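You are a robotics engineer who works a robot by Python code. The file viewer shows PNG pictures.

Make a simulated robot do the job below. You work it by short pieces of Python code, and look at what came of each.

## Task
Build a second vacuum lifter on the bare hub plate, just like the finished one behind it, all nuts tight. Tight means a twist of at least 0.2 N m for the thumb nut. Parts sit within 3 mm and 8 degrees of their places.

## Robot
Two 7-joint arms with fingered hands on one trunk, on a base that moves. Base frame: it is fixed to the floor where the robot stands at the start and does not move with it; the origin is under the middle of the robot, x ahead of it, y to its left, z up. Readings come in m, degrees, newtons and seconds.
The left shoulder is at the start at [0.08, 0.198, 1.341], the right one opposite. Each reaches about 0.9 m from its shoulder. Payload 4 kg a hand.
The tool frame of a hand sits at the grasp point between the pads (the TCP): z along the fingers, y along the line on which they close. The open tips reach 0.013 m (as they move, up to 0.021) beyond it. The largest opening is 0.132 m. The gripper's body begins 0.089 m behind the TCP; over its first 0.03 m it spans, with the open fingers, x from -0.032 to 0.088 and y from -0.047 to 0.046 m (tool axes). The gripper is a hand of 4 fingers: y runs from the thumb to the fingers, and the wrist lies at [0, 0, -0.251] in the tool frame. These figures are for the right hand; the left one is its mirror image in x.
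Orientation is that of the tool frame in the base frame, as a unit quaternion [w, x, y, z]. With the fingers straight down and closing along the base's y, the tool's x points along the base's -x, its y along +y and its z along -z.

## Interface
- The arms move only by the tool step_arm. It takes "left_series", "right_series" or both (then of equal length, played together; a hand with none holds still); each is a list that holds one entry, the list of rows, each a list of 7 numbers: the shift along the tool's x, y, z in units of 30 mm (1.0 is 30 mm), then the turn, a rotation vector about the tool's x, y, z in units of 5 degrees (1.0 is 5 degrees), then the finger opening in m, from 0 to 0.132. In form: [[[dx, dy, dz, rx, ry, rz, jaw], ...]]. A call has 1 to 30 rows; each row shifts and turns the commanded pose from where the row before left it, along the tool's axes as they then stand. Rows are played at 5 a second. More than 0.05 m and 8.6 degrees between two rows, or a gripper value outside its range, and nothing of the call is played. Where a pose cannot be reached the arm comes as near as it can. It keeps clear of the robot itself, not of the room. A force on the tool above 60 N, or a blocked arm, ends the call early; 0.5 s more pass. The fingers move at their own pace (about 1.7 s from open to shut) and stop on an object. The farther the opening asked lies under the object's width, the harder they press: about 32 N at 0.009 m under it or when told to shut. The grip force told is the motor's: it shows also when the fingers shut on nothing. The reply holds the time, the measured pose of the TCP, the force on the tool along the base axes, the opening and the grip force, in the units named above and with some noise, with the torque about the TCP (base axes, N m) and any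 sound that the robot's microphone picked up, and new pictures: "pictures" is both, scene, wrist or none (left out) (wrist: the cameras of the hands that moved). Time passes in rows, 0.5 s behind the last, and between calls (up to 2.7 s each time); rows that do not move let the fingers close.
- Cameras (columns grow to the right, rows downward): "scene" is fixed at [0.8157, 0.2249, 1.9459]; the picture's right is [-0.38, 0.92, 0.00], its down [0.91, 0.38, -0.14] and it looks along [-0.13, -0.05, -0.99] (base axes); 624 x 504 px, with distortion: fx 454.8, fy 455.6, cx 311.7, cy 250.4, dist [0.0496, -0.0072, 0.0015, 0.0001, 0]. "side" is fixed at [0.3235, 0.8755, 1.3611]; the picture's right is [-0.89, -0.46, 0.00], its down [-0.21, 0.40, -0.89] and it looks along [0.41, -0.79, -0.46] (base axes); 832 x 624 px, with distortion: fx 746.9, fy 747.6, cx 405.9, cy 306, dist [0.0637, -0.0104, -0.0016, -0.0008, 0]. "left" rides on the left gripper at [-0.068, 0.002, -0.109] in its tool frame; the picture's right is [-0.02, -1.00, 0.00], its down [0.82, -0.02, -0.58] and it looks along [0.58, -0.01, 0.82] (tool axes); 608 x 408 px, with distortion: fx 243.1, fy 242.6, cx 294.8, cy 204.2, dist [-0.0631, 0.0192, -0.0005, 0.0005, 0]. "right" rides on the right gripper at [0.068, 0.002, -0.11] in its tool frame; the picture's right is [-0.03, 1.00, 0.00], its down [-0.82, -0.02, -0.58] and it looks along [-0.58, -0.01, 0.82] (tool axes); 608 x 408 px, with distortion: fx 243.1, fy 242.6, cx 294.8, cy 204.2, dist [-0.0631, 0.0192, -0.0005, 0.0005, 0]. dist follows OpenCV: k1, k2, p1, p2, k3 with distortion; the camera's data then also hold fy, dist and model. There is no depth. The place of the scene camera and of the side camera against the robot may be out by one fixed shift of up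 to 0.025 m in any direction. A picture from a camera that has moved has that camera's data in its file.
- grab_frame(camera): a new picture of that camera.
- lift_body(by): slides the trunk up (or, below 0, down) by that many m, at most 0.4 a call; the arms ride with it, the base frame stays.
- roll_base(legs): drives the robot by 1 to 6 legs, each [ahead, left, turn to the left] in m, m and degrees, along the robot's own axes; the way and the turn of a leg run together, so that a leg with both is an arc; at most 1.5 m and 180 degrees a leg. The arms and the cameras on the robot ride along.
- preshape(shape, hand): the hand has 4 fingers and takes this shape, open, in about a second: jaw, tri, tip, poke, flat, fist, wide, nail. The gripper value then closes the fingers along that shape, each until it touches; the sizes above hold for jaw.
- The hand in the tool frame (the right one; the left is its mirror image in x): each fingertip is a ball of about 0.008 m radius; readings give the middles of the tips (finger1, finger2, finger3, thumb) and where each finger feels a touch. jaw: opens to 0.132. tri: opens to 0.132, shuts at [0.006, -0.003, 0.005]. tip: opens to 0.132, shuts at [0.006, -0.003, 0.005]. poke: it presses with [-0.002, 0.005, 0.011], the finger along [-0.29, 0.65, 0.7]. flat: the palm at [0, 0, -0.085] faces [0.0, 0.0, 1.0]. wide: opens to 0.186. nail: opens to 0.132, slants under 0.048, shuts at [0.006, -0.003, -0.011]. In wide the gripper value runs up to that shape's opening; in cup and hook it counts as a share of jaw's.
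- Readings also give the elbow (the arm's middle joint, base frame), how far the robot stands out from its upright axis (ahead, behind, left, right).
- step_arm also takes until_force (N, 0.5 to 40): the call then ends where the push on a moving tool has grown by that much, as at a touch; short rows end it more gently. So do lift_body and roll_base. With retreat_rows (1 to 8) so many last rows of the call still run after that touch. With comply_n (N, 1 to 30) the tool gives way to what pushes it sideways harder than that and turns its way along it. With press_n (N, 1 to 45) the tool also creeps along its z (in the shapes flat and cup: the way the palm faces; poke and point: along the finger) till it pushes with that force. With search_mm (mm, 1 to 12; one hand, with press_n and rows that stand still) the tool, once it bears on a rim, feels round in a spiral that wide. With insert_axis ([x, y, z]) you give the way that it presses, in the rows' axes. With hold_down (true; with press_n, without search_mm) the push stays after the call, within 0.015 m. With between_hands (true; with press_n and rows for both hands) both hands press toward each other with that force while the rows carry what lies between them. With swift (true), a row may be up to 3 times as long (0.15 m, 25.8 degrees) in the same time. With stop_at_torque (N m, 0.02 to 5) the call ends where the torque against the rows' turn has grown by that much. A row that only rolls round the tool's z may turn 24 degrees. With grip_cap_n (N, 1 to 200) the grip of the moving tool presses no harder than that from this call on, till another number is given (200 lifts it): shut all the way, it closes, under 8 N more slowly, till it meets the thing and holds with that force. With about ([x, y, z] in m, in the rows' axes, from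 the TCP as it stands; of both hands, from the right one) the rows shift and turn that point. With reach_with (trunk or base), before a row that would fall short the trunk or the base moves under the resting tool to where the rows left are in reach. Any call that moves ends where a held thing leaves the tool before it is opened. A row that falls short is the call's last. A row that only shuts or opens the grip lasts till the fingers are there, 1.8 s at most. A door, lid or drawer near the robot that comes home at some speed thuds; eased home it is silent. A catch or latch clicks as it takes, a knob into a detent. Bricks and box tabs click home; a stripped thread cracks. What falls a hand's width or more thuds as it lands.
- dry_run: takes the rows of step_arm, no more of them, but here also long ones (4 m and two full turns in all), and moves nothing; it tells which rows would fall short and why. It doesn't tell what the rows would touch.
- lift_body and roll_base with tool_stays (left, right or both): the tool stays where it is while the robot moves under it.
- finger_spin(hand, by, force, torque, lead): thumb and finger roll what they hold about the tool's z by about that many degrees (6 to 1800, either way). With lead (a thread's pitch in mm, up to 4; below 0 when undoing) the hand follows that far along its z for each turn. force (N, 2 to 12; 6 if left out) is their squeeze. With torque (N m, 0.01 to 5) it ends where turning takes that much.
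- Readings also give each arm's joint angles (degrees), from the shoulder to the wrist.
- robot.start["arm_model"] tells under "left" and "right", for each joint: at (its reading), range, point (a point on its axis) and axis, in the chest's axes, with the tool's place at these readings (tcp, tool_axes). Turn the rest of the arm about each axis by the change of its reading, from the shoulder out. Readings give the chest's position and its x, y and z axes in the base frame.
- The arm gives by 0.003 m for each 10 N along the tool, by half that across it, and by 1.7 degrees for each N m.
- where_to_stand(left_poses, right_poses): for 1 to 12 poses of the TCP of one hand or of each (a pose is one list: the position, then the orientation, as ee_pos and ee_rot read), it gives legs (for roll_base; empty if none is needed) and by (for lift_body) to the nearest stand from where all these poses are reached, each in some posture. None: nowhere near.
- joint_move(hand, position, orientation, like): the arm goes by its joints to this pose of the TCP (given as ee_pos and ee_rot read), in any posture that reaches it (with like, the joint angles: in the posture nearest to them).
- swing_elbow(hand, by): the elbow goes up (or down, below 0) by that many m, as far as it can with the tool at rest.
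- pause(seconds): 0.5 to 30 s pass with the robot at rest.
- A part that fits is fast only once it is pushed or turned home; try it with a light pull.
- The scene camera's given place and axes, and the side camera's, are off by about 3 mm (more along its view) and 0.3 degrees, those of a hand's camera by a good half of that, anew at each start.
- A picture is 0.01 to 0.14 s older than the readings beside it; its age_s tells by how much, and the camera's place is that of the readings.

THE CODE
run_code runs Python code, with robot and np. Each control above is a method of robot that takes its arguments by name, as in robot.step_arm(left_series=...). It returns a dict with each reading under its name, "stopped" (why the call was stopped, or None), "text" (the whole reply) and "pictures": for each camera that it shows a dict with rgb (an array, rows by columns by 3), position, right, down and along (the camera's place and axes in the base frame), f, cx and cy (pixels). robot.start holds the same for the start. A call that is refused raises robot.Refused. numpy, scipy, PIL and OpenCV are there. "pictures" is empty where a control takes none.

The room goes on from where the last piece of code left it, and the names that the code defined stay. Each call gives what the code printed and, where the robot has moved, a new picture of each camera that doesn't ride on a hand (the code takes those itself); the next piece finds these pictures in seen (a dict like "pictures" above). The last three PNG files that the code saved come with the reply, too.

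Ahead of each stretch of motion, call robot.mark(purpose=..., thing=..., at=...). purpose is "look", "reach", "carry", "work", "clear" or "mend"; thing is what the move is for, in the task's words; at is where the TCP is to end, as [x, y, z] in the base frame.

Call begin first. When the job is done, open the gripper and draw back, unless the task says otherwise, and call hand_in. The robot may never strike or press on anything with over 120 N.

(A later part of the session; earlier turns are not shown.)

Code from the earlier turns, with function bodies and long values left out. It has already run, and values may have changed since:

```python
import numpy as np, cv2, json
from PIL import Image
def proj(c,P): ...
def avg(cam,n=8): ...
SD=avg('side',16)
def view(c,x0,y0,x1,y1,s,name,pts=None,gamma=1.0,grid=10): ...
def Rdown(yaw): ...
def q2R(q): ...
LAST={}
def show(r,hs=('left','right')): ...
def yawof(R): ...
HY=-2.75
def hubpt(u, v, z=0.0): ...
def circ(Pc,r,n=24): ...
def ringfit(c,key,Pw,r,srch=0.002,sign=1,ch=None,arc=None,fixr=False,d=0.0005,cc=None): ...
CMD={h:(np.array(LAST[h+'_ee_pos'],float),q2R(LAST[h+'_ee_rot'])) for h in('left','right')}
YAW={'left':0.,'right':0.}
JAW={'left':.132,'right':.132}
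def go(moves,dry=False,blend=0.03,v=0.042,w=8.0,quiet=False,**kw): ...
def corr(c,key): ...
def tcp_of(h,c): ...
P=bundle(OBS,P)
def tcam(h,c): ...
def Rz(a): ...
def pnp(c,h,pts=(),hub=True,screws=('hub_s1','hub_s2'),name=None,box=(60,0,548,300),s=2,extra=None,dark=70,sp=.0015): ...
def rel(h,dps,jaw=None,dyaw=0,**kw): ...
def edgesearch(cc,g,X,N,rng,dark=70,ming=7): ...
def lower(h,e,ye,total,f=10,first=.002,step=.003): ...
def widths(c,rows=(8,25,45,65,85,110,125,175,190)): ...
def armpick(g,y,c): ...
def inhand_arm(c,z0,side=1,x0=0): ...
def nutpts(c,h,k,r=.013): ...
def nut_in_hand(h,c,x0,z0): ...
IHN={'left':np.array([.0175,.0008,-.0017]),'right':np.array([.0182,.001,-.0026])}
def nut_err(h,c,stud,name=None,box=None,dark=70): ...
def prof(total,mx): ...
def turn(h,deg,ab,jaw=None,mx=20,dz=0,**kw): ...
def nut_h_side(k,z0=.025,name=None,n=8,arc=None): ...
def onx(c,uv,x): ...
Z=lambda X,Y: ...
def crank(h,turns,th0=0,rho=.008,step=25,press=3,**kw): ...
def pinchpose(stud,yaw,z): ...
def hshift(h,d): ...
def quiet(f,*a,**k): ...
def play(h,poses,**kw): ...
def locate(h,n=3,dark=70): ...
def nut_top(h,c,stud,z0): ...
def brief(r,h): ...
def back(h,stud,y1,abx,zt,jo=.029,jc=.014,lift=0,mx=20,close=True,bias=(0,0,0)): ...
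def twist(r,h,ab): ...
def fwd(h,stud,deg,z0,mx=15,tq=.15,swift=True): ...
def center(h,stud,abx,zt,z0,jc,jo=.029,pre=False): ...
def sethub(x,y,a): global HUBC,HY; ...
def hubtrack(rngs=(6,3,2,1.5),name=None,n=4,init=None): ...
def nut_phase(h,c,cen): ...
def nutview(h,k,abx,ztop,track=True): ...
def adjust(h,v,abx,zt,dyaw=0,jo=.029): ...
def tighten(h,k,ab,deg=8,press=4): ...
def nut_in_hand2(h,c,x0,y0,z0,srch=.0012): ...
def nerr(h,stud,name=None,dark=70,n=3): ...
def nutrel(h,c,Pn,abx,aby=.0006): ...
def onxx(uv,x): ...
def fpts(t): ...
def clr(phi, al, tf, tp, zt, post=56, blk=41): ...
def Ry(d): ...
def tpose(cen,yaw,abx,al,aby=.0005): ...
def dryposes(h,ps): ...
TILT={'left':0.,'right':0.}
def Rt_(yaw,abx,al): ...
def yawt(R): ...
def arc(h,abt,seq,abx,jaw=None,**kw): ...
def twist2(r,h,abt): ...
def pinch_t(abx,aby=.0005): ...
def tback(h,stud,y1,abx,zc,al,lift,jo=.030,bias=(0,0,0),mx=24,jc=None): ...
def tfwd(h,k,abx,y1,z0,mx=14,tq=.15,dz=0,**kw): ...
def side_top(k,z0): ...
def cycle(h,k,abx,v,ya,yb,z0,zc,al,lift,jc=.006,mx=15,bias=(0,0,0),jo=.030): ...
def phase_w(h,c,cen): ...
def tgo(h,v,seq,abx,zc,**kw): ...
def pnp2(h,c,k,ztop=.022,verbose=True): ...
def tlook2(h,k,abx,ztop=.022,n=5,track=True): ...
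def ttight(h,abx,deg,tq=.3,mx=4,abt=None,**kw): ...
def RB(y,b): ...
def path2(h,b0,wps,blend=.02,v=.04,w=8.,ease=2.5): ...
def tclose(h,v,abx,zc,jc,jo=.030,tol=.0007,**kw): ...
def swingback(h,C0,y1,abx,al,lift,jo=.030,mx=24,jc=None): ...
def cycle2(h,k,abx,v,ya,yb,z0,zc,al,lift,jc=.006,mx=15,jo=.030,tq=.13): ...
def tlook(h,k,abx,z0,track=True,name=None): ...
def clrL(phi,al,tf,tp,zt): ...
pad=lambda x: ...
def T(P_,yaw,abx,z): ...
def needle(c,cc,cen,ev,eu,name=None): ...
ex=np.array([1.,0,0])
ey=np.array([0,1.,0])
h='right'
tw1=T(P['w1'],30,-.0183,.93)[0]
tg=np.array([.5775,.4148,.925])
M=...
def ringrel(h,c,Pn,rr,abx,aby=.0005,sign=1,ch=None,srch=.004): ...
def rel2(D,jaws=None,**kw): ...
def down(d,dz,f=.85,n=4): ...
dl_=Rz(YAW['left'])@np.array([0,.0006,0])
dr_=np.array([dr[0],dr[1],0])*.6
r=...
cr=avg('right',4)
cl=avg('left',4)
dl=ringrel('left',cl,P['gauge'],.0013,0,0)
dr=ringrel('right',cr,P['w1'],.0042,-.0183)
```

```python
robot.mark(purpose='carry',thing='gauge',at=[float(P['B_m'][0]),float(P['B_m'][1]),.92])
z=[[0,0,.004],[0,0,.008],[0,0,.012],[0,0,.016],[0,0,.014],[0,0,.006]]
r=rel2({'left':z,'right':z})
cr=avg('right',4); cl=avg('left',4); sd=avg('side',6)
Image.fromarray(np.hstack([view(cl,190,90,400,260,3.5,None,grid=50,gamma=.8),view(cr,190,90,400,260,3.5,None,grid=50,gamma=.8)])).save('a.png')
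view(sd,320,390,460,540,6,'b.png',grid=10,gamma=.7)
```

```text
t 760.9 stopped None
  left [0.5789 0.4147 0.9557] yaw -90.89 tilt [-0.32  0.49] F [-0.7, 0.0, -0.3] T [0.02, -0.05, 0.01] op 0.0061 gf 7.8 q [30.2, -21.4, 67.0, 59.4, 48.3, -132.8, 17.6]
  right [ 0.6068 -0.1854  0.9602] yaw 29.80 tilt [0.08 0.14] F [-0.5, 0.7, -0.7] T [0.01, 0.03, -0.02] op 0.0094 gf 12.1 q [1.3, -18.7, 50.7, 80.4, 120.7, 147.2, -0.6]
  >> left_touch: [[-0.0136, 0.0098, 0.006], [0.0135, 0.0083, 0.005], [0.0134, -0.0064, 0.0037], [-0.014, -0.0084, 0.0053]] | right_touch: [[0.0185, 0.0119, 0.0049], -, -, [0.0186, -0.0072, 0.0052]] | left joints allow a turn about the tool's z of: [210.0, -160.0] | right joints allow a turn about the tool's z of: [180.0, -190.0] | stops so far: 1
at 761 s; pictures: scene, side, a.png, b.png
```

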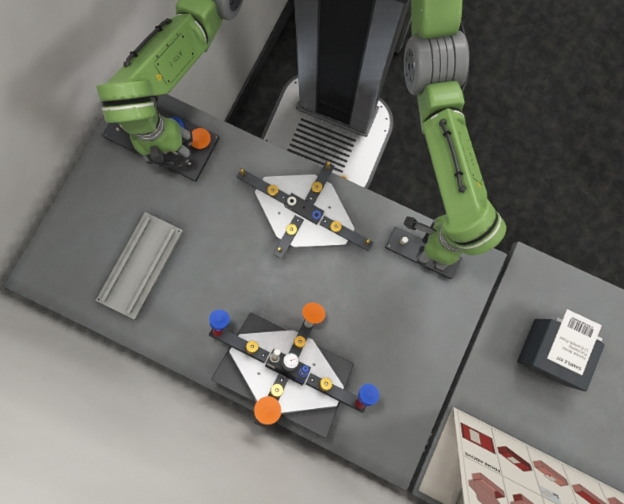

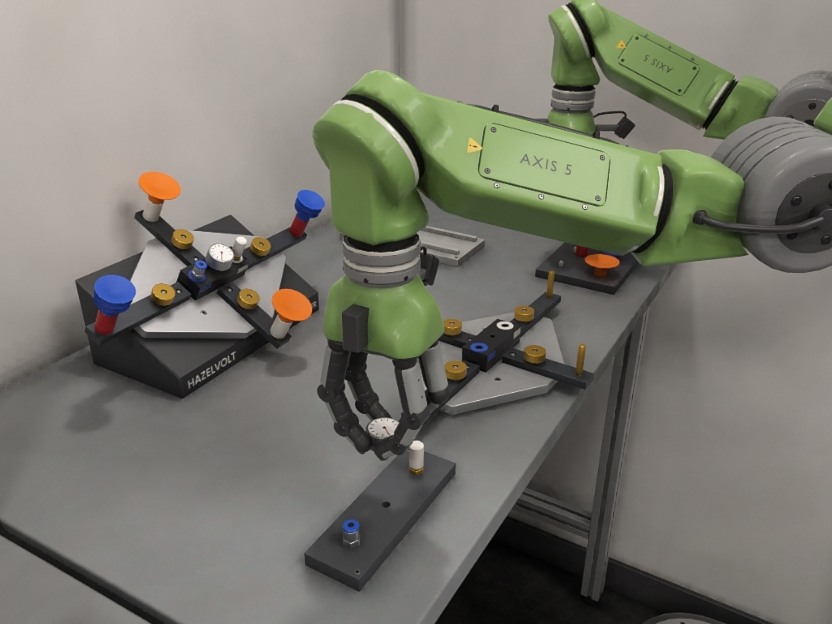

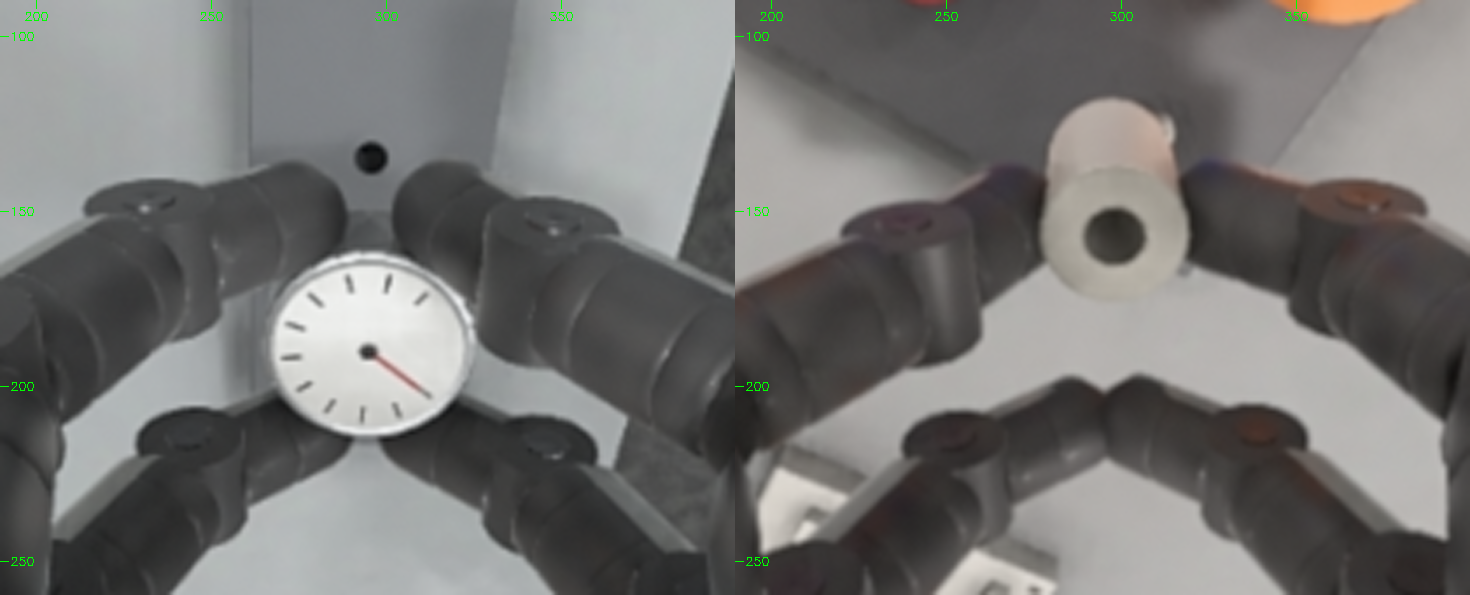

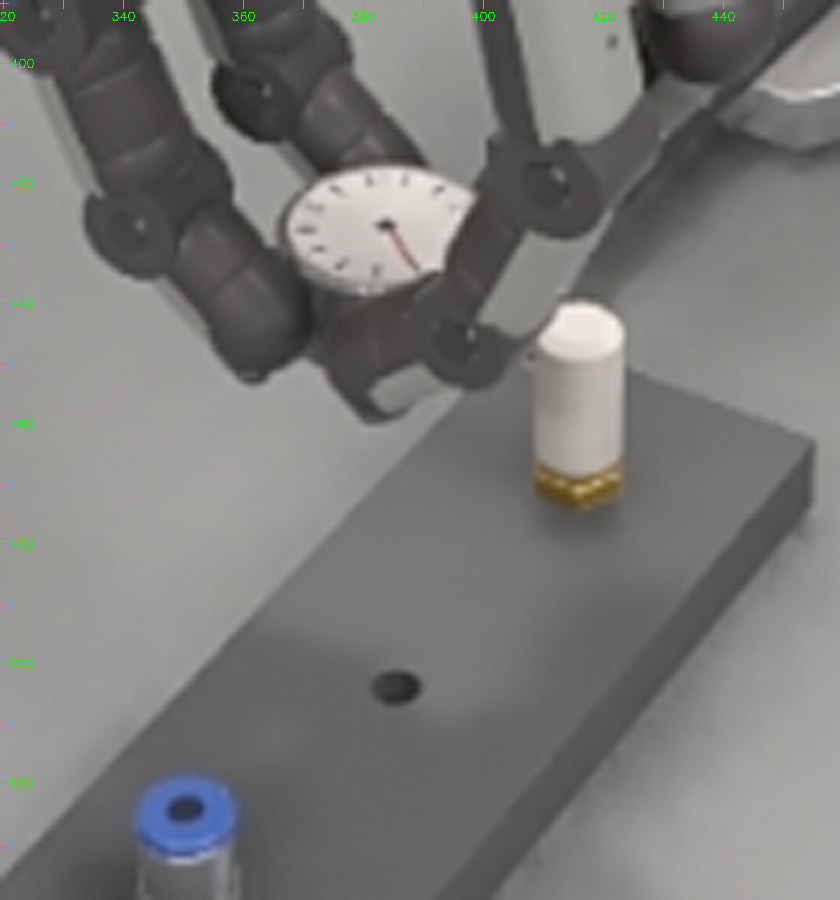

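```python
h='left'; tc=tcam(h,cl)
an,cen=needle(cl,tc,np.array([0,0,.0016]),ex,ey); print(an,cen*1000)
b,rb,qb=ringfit(cl,h,np.array([0,0,.0016]),.0156,.002,sign=-1,cc=tc); print(b*1000,rb*1000)
IHN[h]=np.array([(cen[0]+b[0])/2,(cen[1]+b[1])/2,.0016]); GN=an
hubtrack((2,1.5)); yg=135+HY-an; yg=(yg+180)%360-180; print('yaw',yg)
tG=P['B_m']-Rz(yg)@IHN[h]
W=[(np.array([.582,.38,.968]),YAW[h]-1,0),(np.r_[tG[:2]+[0,.02],.968],yg,0),(np.r_[tG[:2],.937],yg,0)]
go({h:W},dry=True)
r=go({h:W})
c=avg(h,4); E=pnp(c,h,name='a.png',box=(0,0,608,408),s=1.7,extra=[P['B_m'],P['B_w'],P['B_b']])
e,_=nerr(h,P['B_m'])
```

```text
-128.51933414968133 [-0.4  0.4  1.6]
[0.0075 0.326  1.6   ] 15.79795926168031
hub [ 0.5934  0.1177 -7.7915] moved [0.05 0.05 0.07] edges [164, 86] med 0.08
yaw -104.27218861296137
10 rows: every row is in reach
left fingertips at the last pose, as now bent (base frame): [[0.6, 0.098, 0.93], [0.607, 0.134, 0.931], [0.588, 0.138, 0.932], [0.578, 0.103, 0.931]]
t 763.5 stopped None
  left [0.5913 0.1186 0.9358] yaw -104.38 tilt [-0.1  0.5] F [1.0, 0.3, -1.8] T [-0.02, -0.01, 0.0] op 0.0053 gf 7.9 q [-16.0, -30.4, 73.3, 58.6, 44.9, -127.4, 47.0]
  >> left_touch: [[-0.0147, 0.008, 0.005], [0.0147, 0.0072, 0.0045], [0.0146, -0.0076, 0.0051], [-0.0142, -0.0064, 0.0051]] | right_touch: [[0.0174, 0.0121, 0.0045], -, -, [0.0194, -0.0065, 0.0045]] | left joints allow a turn about the tool's z of: [240.0, -130.0] | stops so far: 1
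  err mm [-1.7  1.  -1.2] rows 10
pnp d [0.94 0.76 0.23] [ 0.05 -0.02  0.04] infl -0.13 edges 72 med 0.07 pts [ 1.6 -0. ]
tcp [0.5925 0.1171 0.9364] yaw -104.2 err mm [-0.42 -0.55 40.24]
at 764 s; pictures: scene, side, a.png
```

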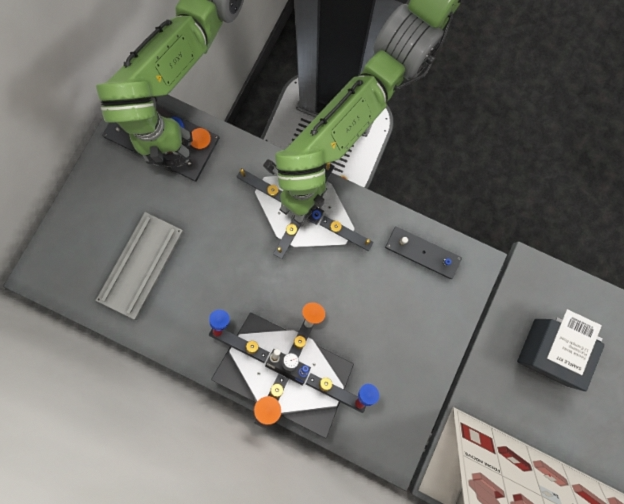

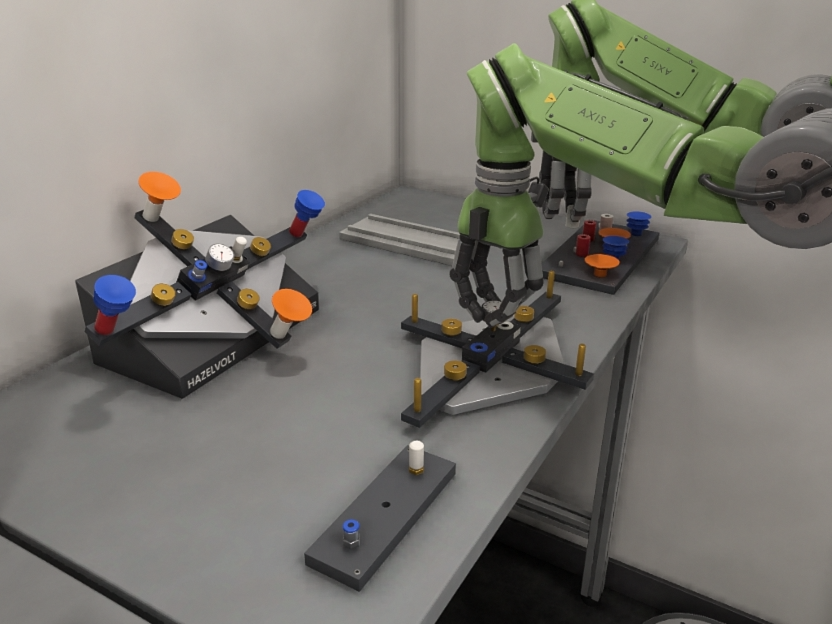

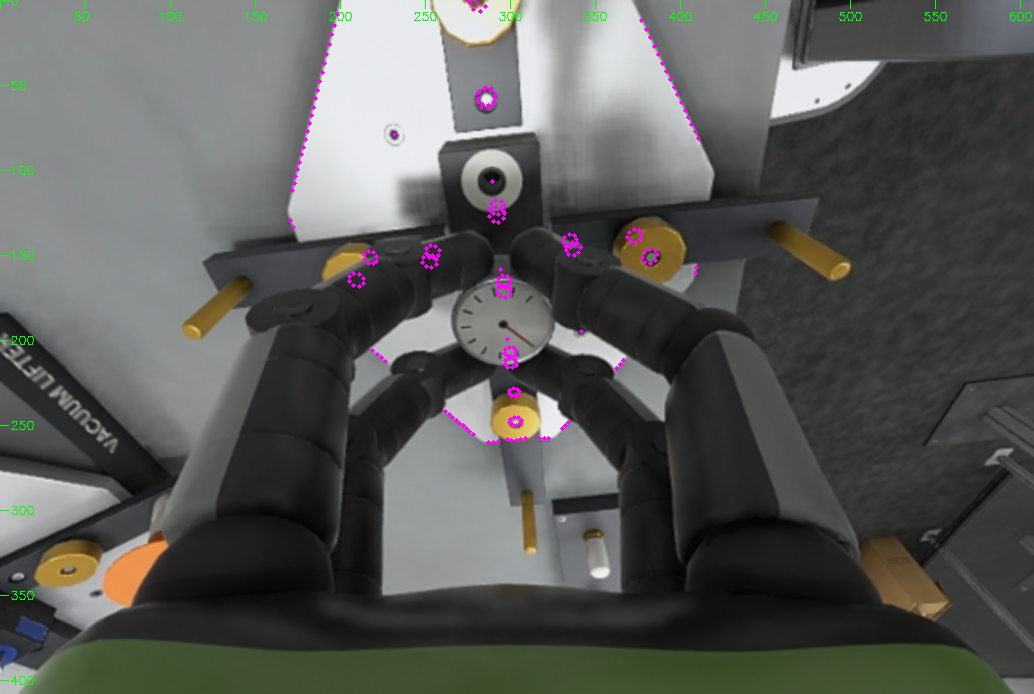

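```python
sd=avg('side',10); cs_=corr(SD,'side'); p,Rt=tcp_of(h,c); top=p+Rt@Rdown(0).T@IHN[h]
pts=proj(cs_,[top,top-[0,0,.024],top-[0,0,.032],P['B_m']])
a=view(sd,465,290,525,355,12,None,pts=pts,grid=0,gamma=.55); b=view(c,250,120,340,220,7.8,None,grid=0,gamma=.6)
Image.fromarray(np.hstack([a,b[:780]])).save('a.png')
tc=tcam(h,c); print(needle(c,tc,np.array([0,0,.0016]),ex,ey)); print(ringfit(c,h,np.array([0,0,.0016]),.0156,.002,sign=-1,cc=tc))
```

```text
(np.float64(-128.82784858409534), array([-0.0005, -0.    ,  0.0016]))
(array([-0.0003, -0.0006,  0.0016]), np.float64(0.01546914937141882), np.float64(3.9978227615356445))
at 764 s; pictures: a.png
```

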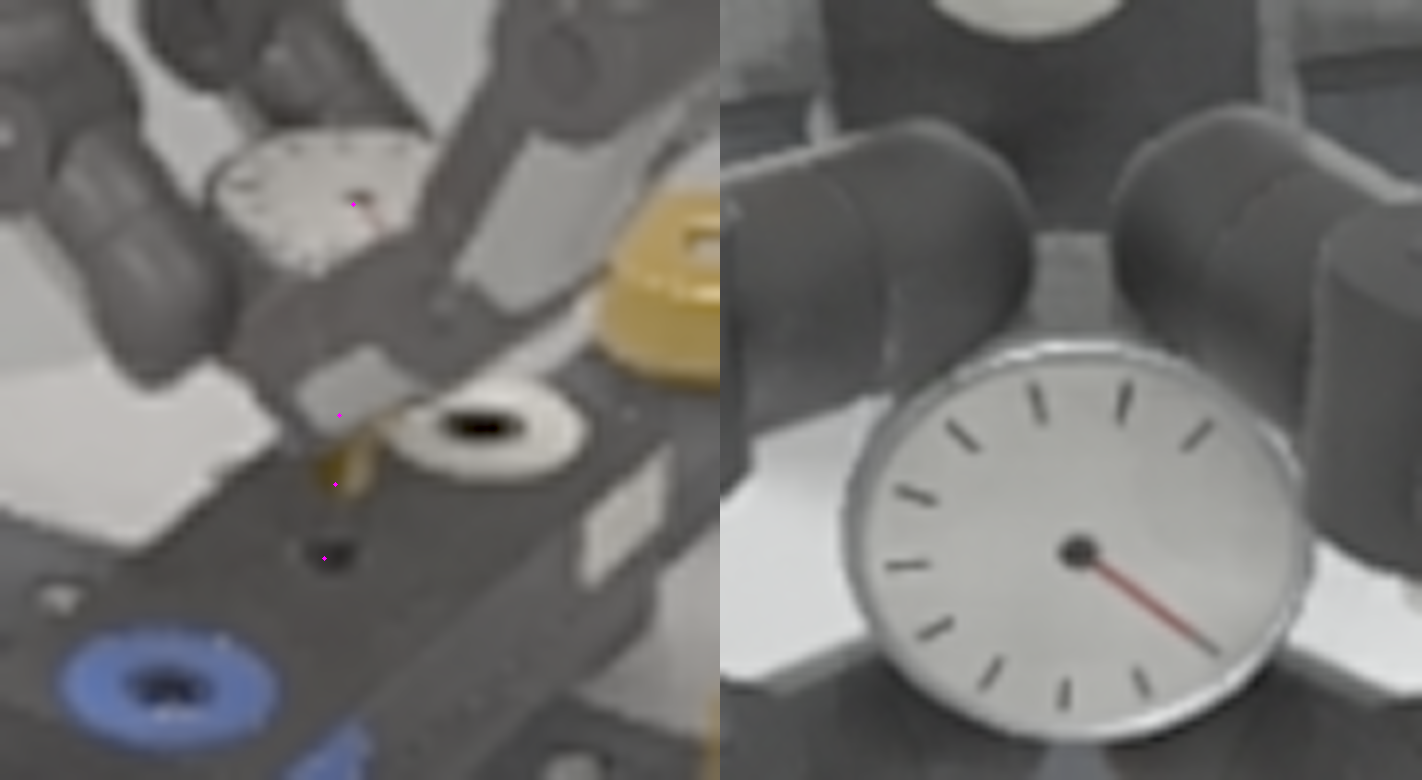

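```python
IHN[h]=np.array([-.0003,-.0003,.0016])
e,c=nerr(h,P['B_m']); print(np.round(e*1000,2))
rel(h,[[-e[0]*.45,-e[1]*.45,-.003],[-e[0]*.35,-e[1]*.35,-.003]],until_force=2.5)
e,c=nerr(h,P['B_m'])
sd=avg('side',10); p,Rt=tcp_of(h,c); top=p+Rt@Rdown(0).T@IHN[h]
view(sd,475,305,515,350,18,'a.png',pts=proj(cs_,[top,top-[0,0,.024],top-[0,0,.032],P['B_m']]),grid=0,gamma=.55)
```

```text
tcp [0.5925 0.1171 0.9364] yaw -104.2 err mm [-1.03 -0.29 40.24]
[-1.03 -0.29 40.24]
t 764.3 stopped None
  left [0.5933 0.1187 0.9285] yaw -104.38 tilt [-0.12  0.34] F [0.4, 0.3, -1.0] T [-0.01, 0.02, -0.01] op 0.0054 gf 8.3 q [-16.0, -29.9, 72.2, 58.5, 44.2, -126.1, 46.2]
  >> left_touch: [[-0.0137, 0.0081, 0.0051], [0.0137, 0.0069, 0.0055], [0.0139, -0.0062, 0.0042], [-0.0153, -0.0071, 0.0059]] | right_touch: [[0.0181, 0.0114, 0.0054], -, -, [0.0191, -0.0072, 0.0052]] | left joints allow a turn about the tool's z of: [240.0, -130.0] | stops so far: 1
tcp [0.593  0.1175 0.9298] yaw -104.2 err mm [-0.58  0.09 33.61]
at 764 s; pictures: scene, side, a.png
```

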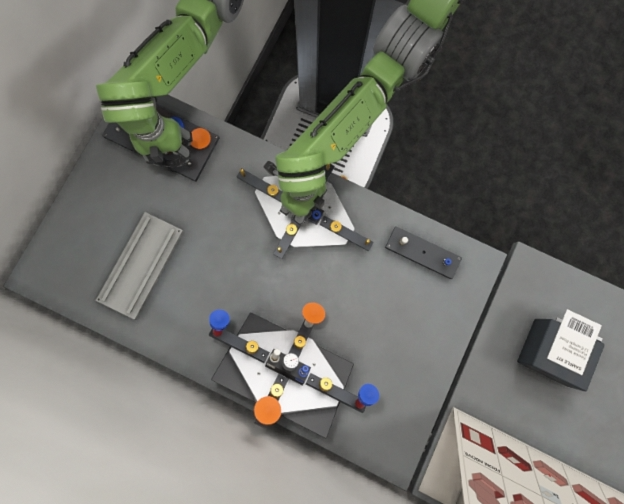

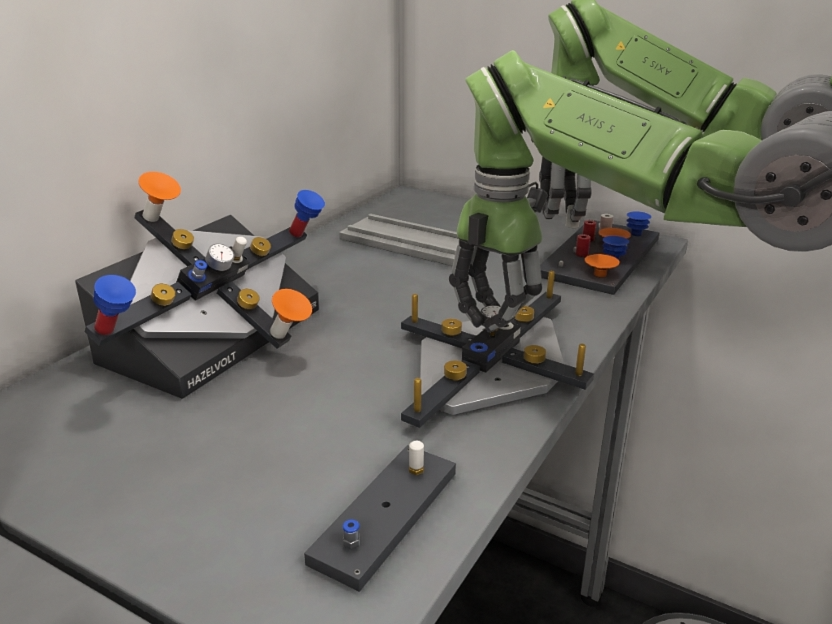

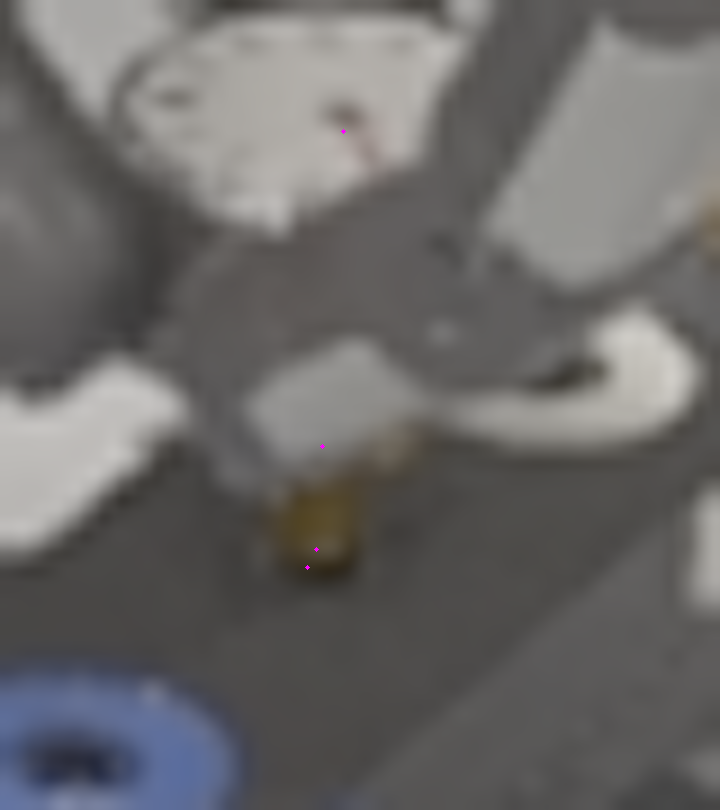

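```python
r=lower(h,e*.6,0,.012,f=3,first=.001,step=.002)
e,c=nerr(h,P['B_m'])
sd=avg('side',10); p,Rt=tcp_of(h,c); top=p+Rt@Rdown(0).T@IHN[h]
a=view(sd,475,305,515,350,16,None,pts=proj(cs_,[top,top-[0,0,.024],P['B_m']]),grid=0,gamma=.55); b=view(c,250,130,340,220,8,None,grid=0,gamma=.6)
Image.fromarray(np.hstack([a,b])).save('a.png')
tc=tcam(h,c); print(needle(c,tc,np.array([0,0,.0016]),ex,ey))
```

```text
t 766.4 stopped None
  left [0.5927 0.1192 0.9187] yaw -104.38 tilt [-0.19  0.43] F [0.2, 1.0, 2.2] T [0.0, 0.0, 0.02] op 0.005 gf 11.2 q [-16.0, -29.2, 70.5, 58.3, 42.9, -124.0, 45.0]
  >> left_touch: [[-0.0136, 0.0081, 0.0043], [0.0137, 0.0066, 0.0051], [0.0136, -0.0063, 0.0043], [-0.0146, -0.0072, 0.0047]] | right_touch: [[0.0178, 0.0122, 0.0047], -, -, [0.0192, -0.0074, 0.005]] | left joints allow a turn about the tool's z of: [230.0, -130.0] | stops so far: 1
  went down mm 9.8
tcp [0.5932 0.117  0.9197] yaw -104.3 err mm [-0.38 -0.4  23.54]
(np.float64(-128.8620947212366), array([-0.0006,  0.0001,  0.0016]))
at 766 s; pictures: scene, side, a.png
```

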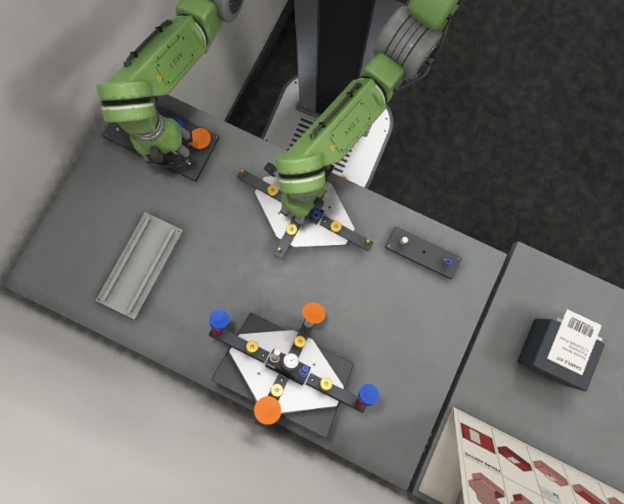

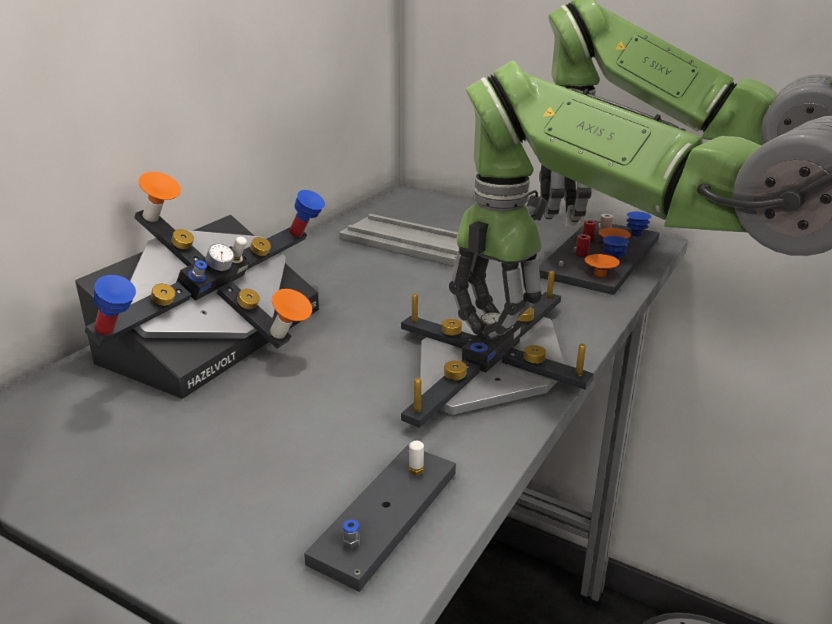

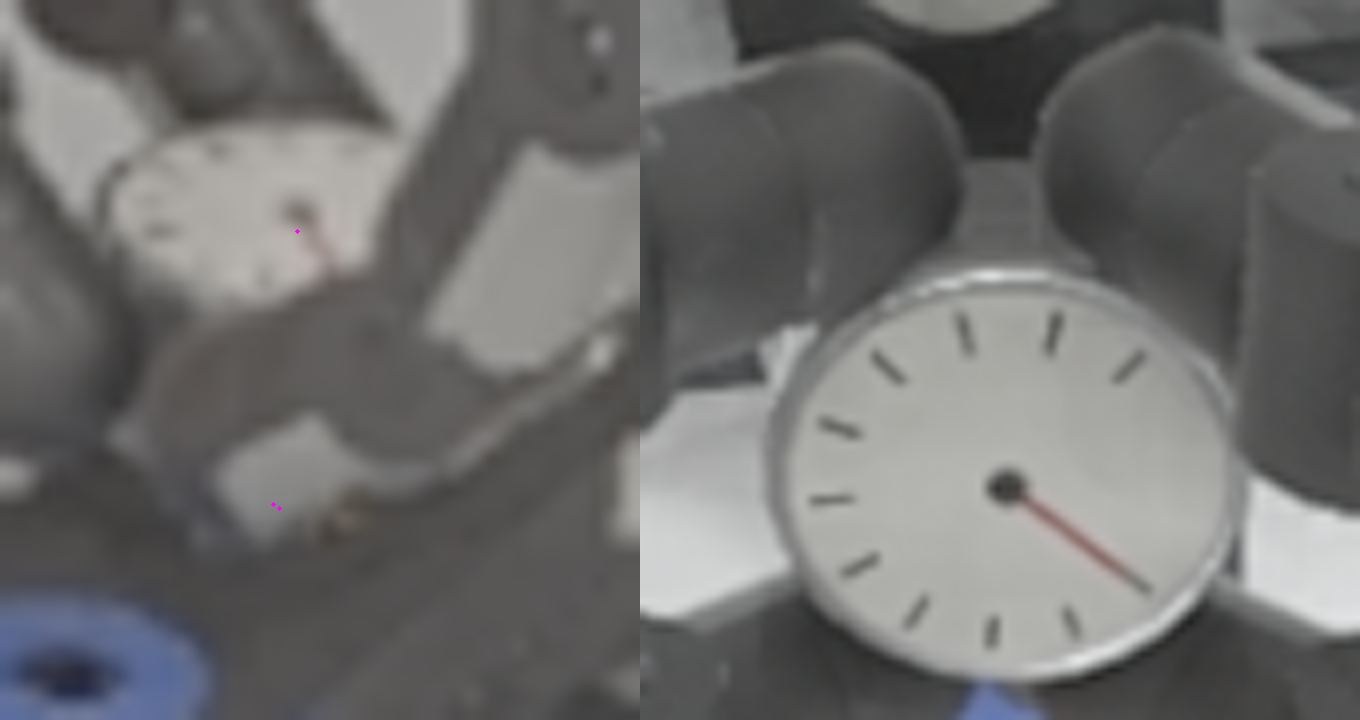

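```python
robot.mark(purpose='work',thing='gauge',at=[float(x) for x in CMD[h][0]])
r=rel(h,[[0,0,0]]*4,press_n=10); print(r.get(h+'_mean force'))
e,c=nerr(h,P['B_m']); tc=tcam(h,c); print(needle(c,tc,np.array([0,0,.0016]),ex,ey))
sd=avg('side',10); p,Rt=tcp_of(h,c); top=p+Rt@Rdown(0).T@IHN[h]
a=view(sd,475,305,515,350,16,None,pts=proj(cs_,[top,top-[0,0,.024],P['B_m']]),grid=0,gamma=.55); b=view(c,250,130,340,220,8,None,grid=0,gamma=.6)
Image.fromarray(np.hstack([a,b])).save('a.png')
```

```text
t 767.4 stopped None
  left [0.5938 0.1187 0.9173] yaw -104.38 tilt [-0.05  0.25] F [-2.5, 3.5, 10.2] T [0.0, 0.02, -0.01] op 0.0067 gf 12.0 q [-15.9, -28.8, 70.1, 58.1, 42.7, -123.6, 44.6]
  >> left_mean force: [-0.87, 2.51, 7.4] | left_touch: [[-0.0137, 0.007, 0.0036], [0.0138, 0.006, 0.0035], [0.0145, -0.0068, 0.0034], [-0.015, -0.0071, 0.0043]] | right_mean force: [0.08, -0.02, -0.12] | right_touch: [[0.0176, 0.0126, 0.0044], -, -, [0.0184, -0.0078, 0.0048]] | left joints allow a turn about the tool's z of: [230.0, -130.0] | heard: snap | stops so far: 1
[-0.87, 2.51, 7.4]
tcp [0.5938 0.1174 0.9182] yaw -104.3 err mm [ 0.23  0.06 22.06]
(np.float64(-129.37441792173894), array([-0.0014, -0.0008,  0.0016]))
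at 767 s; pictures: scene, side, a.png
```

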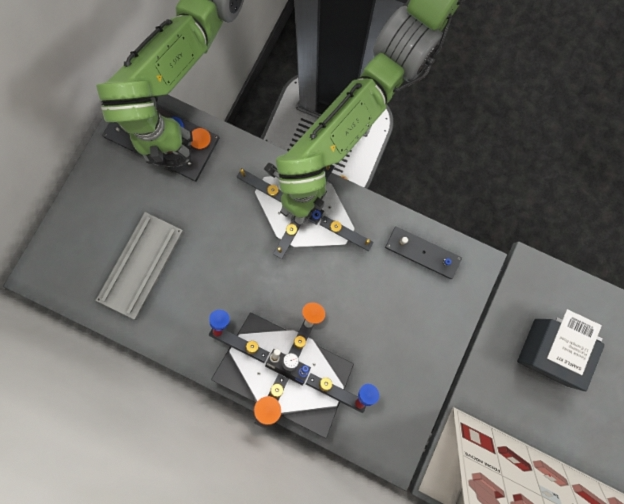

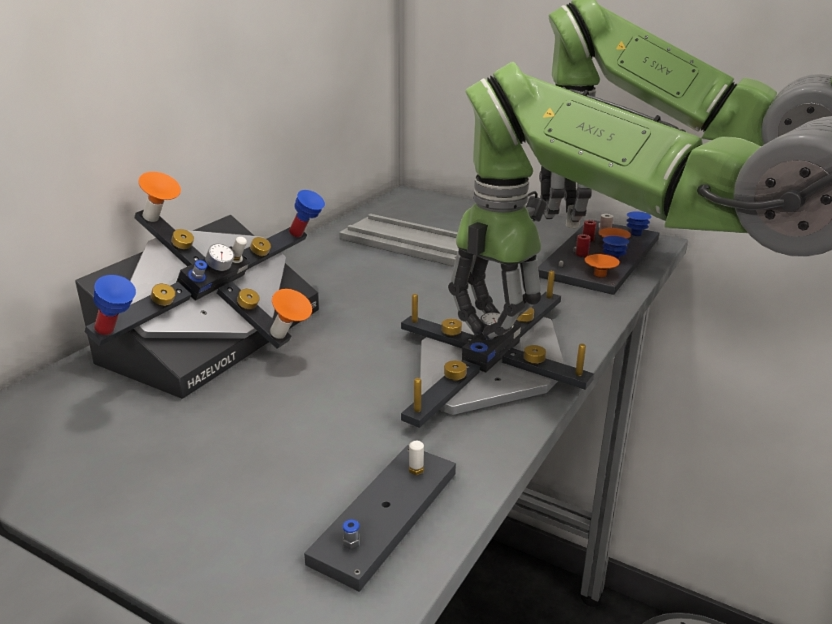

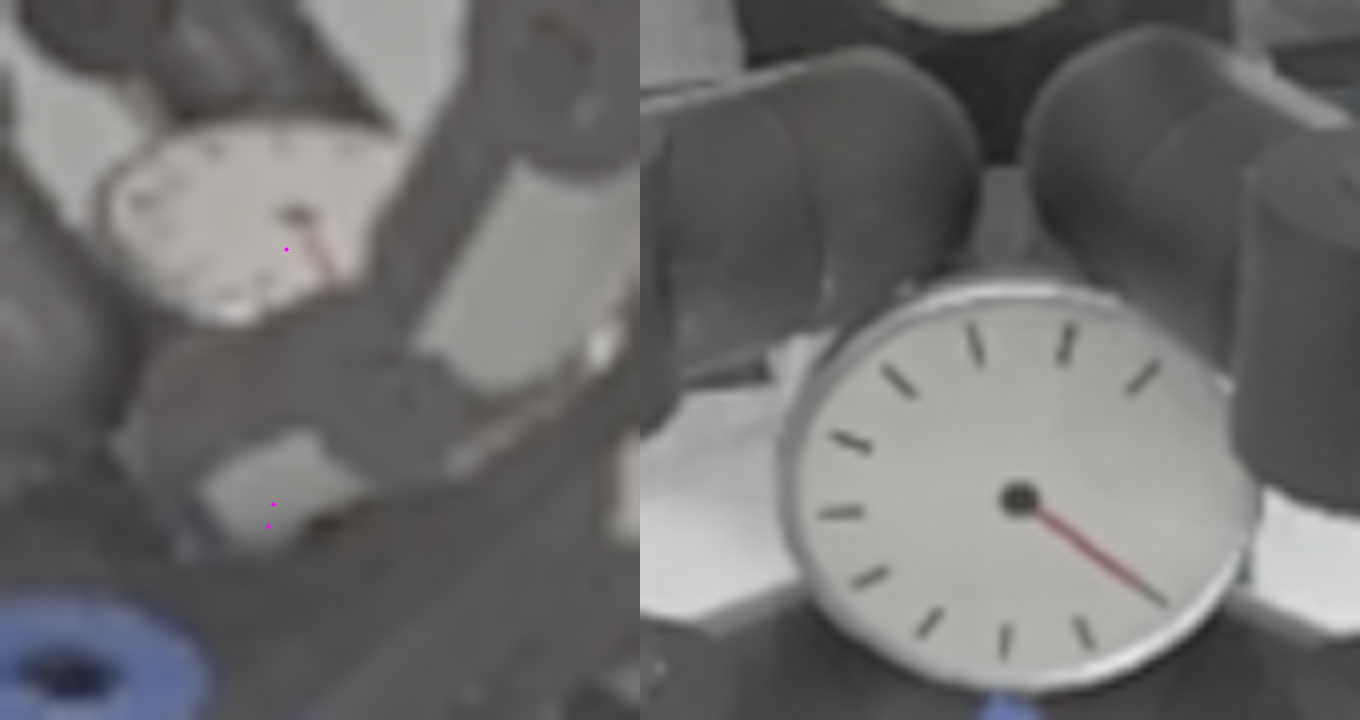

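```python
r=rel(h,[[0,0,.0012]]*3,until_force=None) if False else rel(h,[[0,0,.0015],[0,0,.0015]])
print(r[h+'_ft_force'])
sd=avg('side',10); print(needle(sd,cs_,P['B_m']+[0,0,.024],ex,ey))
```

```text
t 768.0 stopped None
  left [0.5938 0.1187 0.9175] yaw -104.29 tilt [-0.03  0.41] F [0.5, 2.5, 4.3] T [0.01, -0.03, 0.02] op 0.0066 gf 12.5 q [-16.0, -29.0, 70.4, 58.1, 42.8, -123.8, 44.8]
  >> left_touch: [[-0.014, 0.0071, 0.0048], [0.0136, 0.0062, 0.0045], [0.0145, -0.0069, 0.0044], [-0.0147, -0.0066, 0.0043]] | right_touch: [[0.0175, 0.0122, 0.0046], -, -, [0.0197, -0.0071, 0.0049]] | left joints allow a turn about the tool's z of: [230.0, -130.0] | stops so far: 1
[0.5, 2.5, 4.3]
(np.float64(122.16393873572753), array([0.5936, 0.1157, 0.9218]))
at 768 s; pictures: scene, side
```

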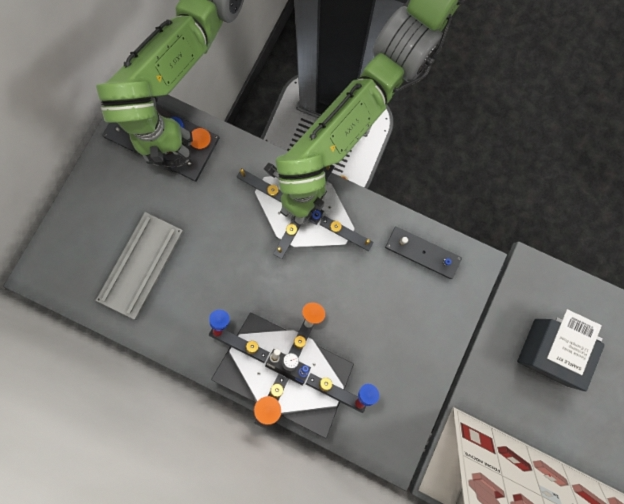

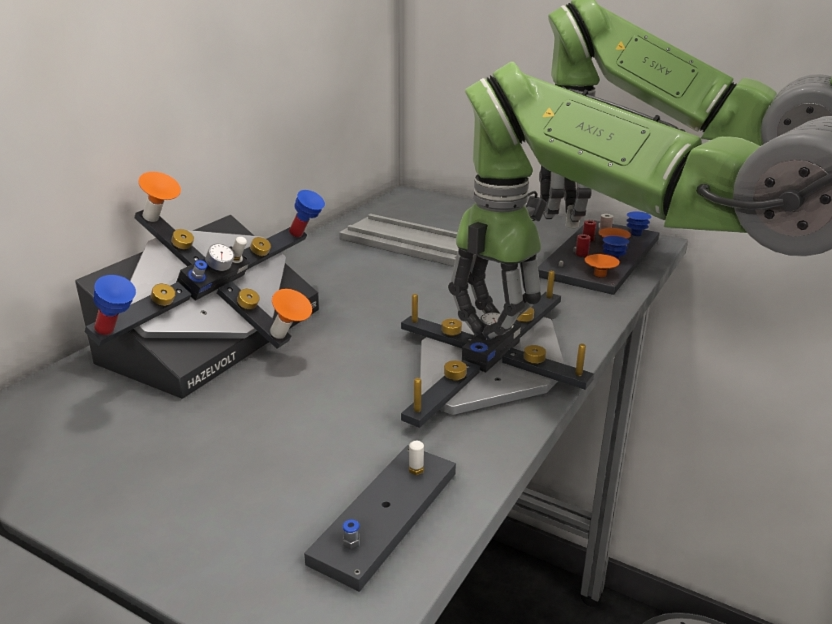

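```python
r=rel(h,[[0,0,.002],[0,0,.0015]])
print(r[h+'_ft_force'])
sd=avg('side',10); print(needle(sd,cs_,P['B_m']+[0,0,.0245],ex,ey))
c=avg(h,4); quiet(pnp,c,h); print(needle(c,corr(c,h),P['B_m']+[0,0,.0245],ex,ey))
```

```text
t 768.5 stopped None
  left [0.5935 0.1187 0.9178] yaw -104.38 tilt [-0.35  0.45] F [1.3, 0.6, -0.7] T [-0.04, -0.04, 0.02] op 0.0063 gf 11.9 q [-16.0, -29.2, 70.6, 58.1, 42.9, -124.1, 45.0]
  >> left_touch: [[-0.014, 0.0082, 0.0048], [0.0141, 0.0058, 0.0047], [0.0139, -0.0069, 0.0044], [-0.0154, -0.0054, 0.0041]] | right_touch: [[0.0187, 0.0117, 0.0058], -, -, [0.0192, -0.0075, 0.0048]] | left joints allow a turn about the tool's z of: [230.0, -130.0] | stops so far: 1
[1.3, 0.6, -0.7]
(np.float64(122.41822177962472), array([0.5931, 0.1166, 0.9223]))
(np.float64(126.44774057652708), array([0.5932, 0.1177, 0.9223]))
at 769 s; pictures: scene, side
```

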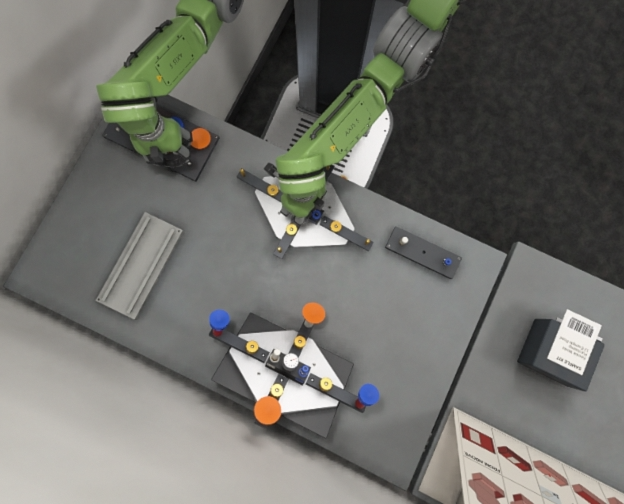

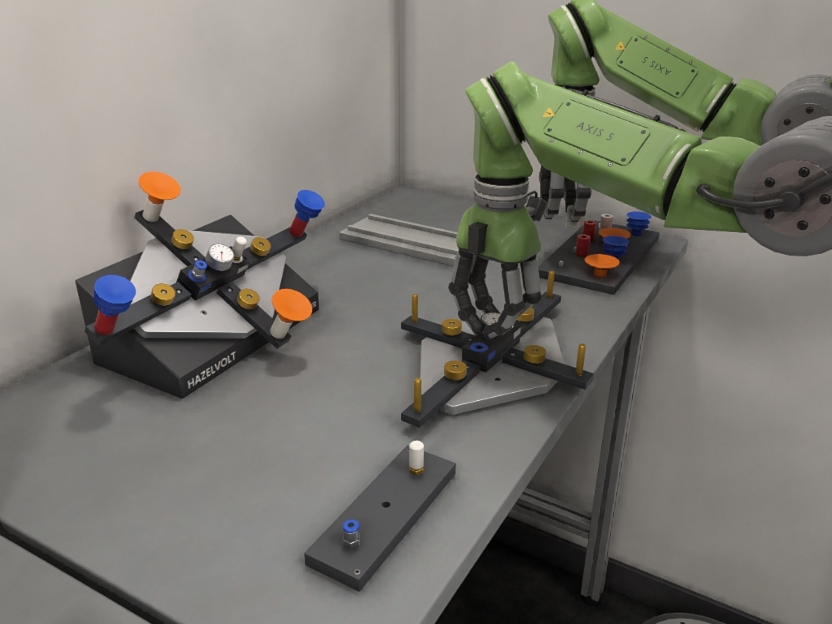

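```python
r=rel(h,[[0,0,.002]]); pull=r[h+'_ft_force'][2]; zz=r[h+'_ee_pos'][2]
print('pull',pull,zz)
assert pull<-1.8 and zz<.9195
robot.mark(purpose='clear',thing='gauge',at=[.593,.118,.965])
r=robot.step_arm(left_series=[[[0,0,0,0,0,0,.034]]]); JAW[h]=.034; LAST.update({k:v for k,v in r.items() if k!='pictures'})
CMD[h]=(np.array(r[h+'_ee_pos']),q2R(r[h+'_ee_rot'])); YAW[h]=yawof(CMD[h][1]); print(CMD[h][0])
CMD['right']=(np.array(r['right_ee_pos']),CMD['right'][1])
# spacer in the right hand
cr=avg('right',5); tc=tcam('right',cr)
for z_ in (.002,.003,.004):
    a,ra,qa=ringfit(cr,'right',np.array([-.0195,.002,z_]),.0042,.002,cc=tc); b,rb,qb=ringfit(cr,'right',np.array([-.0195,.002,z_]),.01,.002,sign=-1,cc=tc); print(np.round(a*1000,2),round(ra*1000,2),np.round(b*1000,2),round(rb*1000,2))
view(cr,255,100,345,190,9,'a.png',pts=proj(tc,np.vstack([circ(np.r_[a[:2],.003]+[.0005,0,0],.01),circ(np.r_[a[:2],-.027]+[.0005,0,0],.01)])),grid=0,gamma=.8)
```

```text
t 769.1 stopped None
  left [0.5939 0.1181 0.9211] yaw -104.29 tilt [-0.19  0.43] F [0.2, 1.1, -3.1] T [0.05, -0.03, -0.01] op 0.0063 gf 12.1 q [-16.1, -29.5, 71.1, 58.3, 43.1, -124.5, 45.3]
  >> left_touch: [[-0.014, 0.008, 0.0052], [0.0143, 0.0059, 0.0049], [0.0137, -0.0064, 0.0041], [-0.0151, -0.0061, 0.0036]] | right_touch: [[0.0184, 0.0121, 0.0048], -, -, [0.0189, -0.0066, 0.0054]] | left joints allow a turn about the tool's z of: [230.0, -130.0] | stops so far: 1
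pull -3.1 0.9211
Traceback (most recent call last):
  File "code171", line 3, in <module>
    assert pull<-1.8 and zz<.9195
           ^^^^^^^^^^^^^^^^^^^^^^
AssertionError
at 769 s; pictures: scene, side
```

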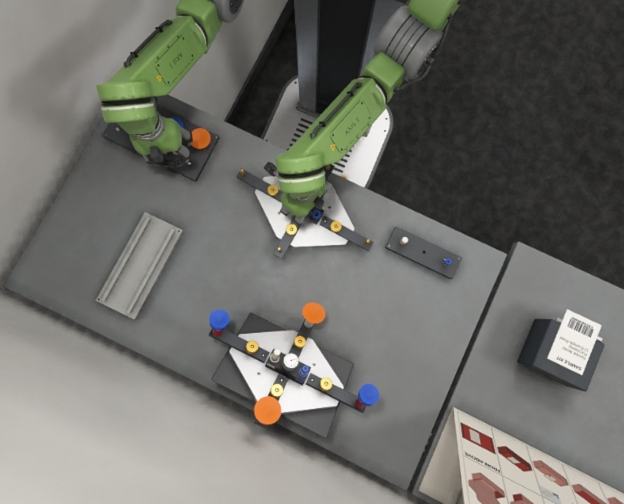

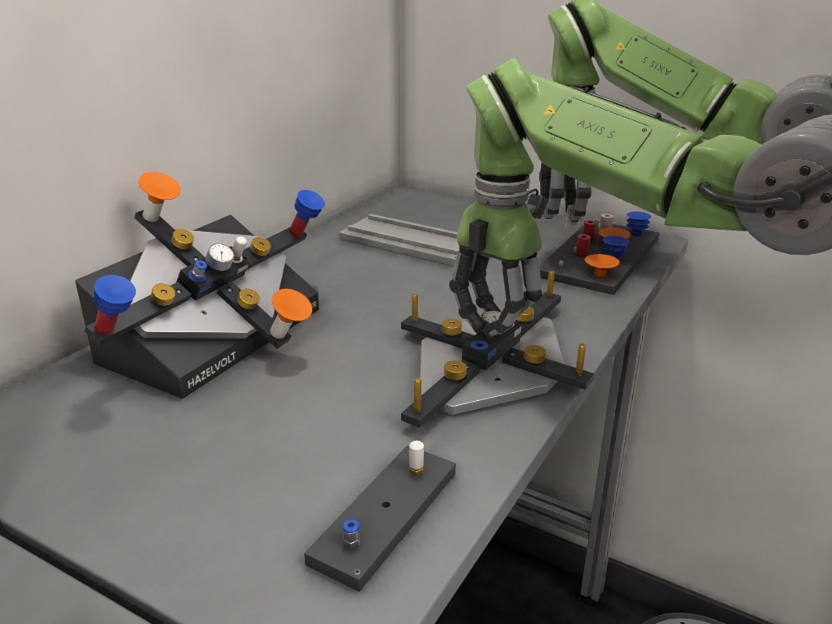

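```python
sd2=avg('side',10); print(r['text'][-260:])
Image.fromarray(np.hstack([view(s,440,300,550,385,6,None,pts=proj(cs_,[P['B_b'],hubpt(.0853,0,.023),hubpt(0,-.058,.023)]),grid=0,gamma=.6) for s in(sd,sd2)])).save('a.png')
```

```text
l left (down, up): [-0.815, 0.025]
robot x, y, heading: [0.1611, 0.0173, -0.3]
stands out: [0.503, 0.275, 0.288, 0.275]
chest position: [0.1653, 0.0195, 1.405]
chest axes: [[1.0, -0.0002, -0.0018], [0.0002, 1.0, -0.0001], [0.0018, 0.0001, 1.0]]
stops so far: 1
at 769 s; pictures: a.png
```

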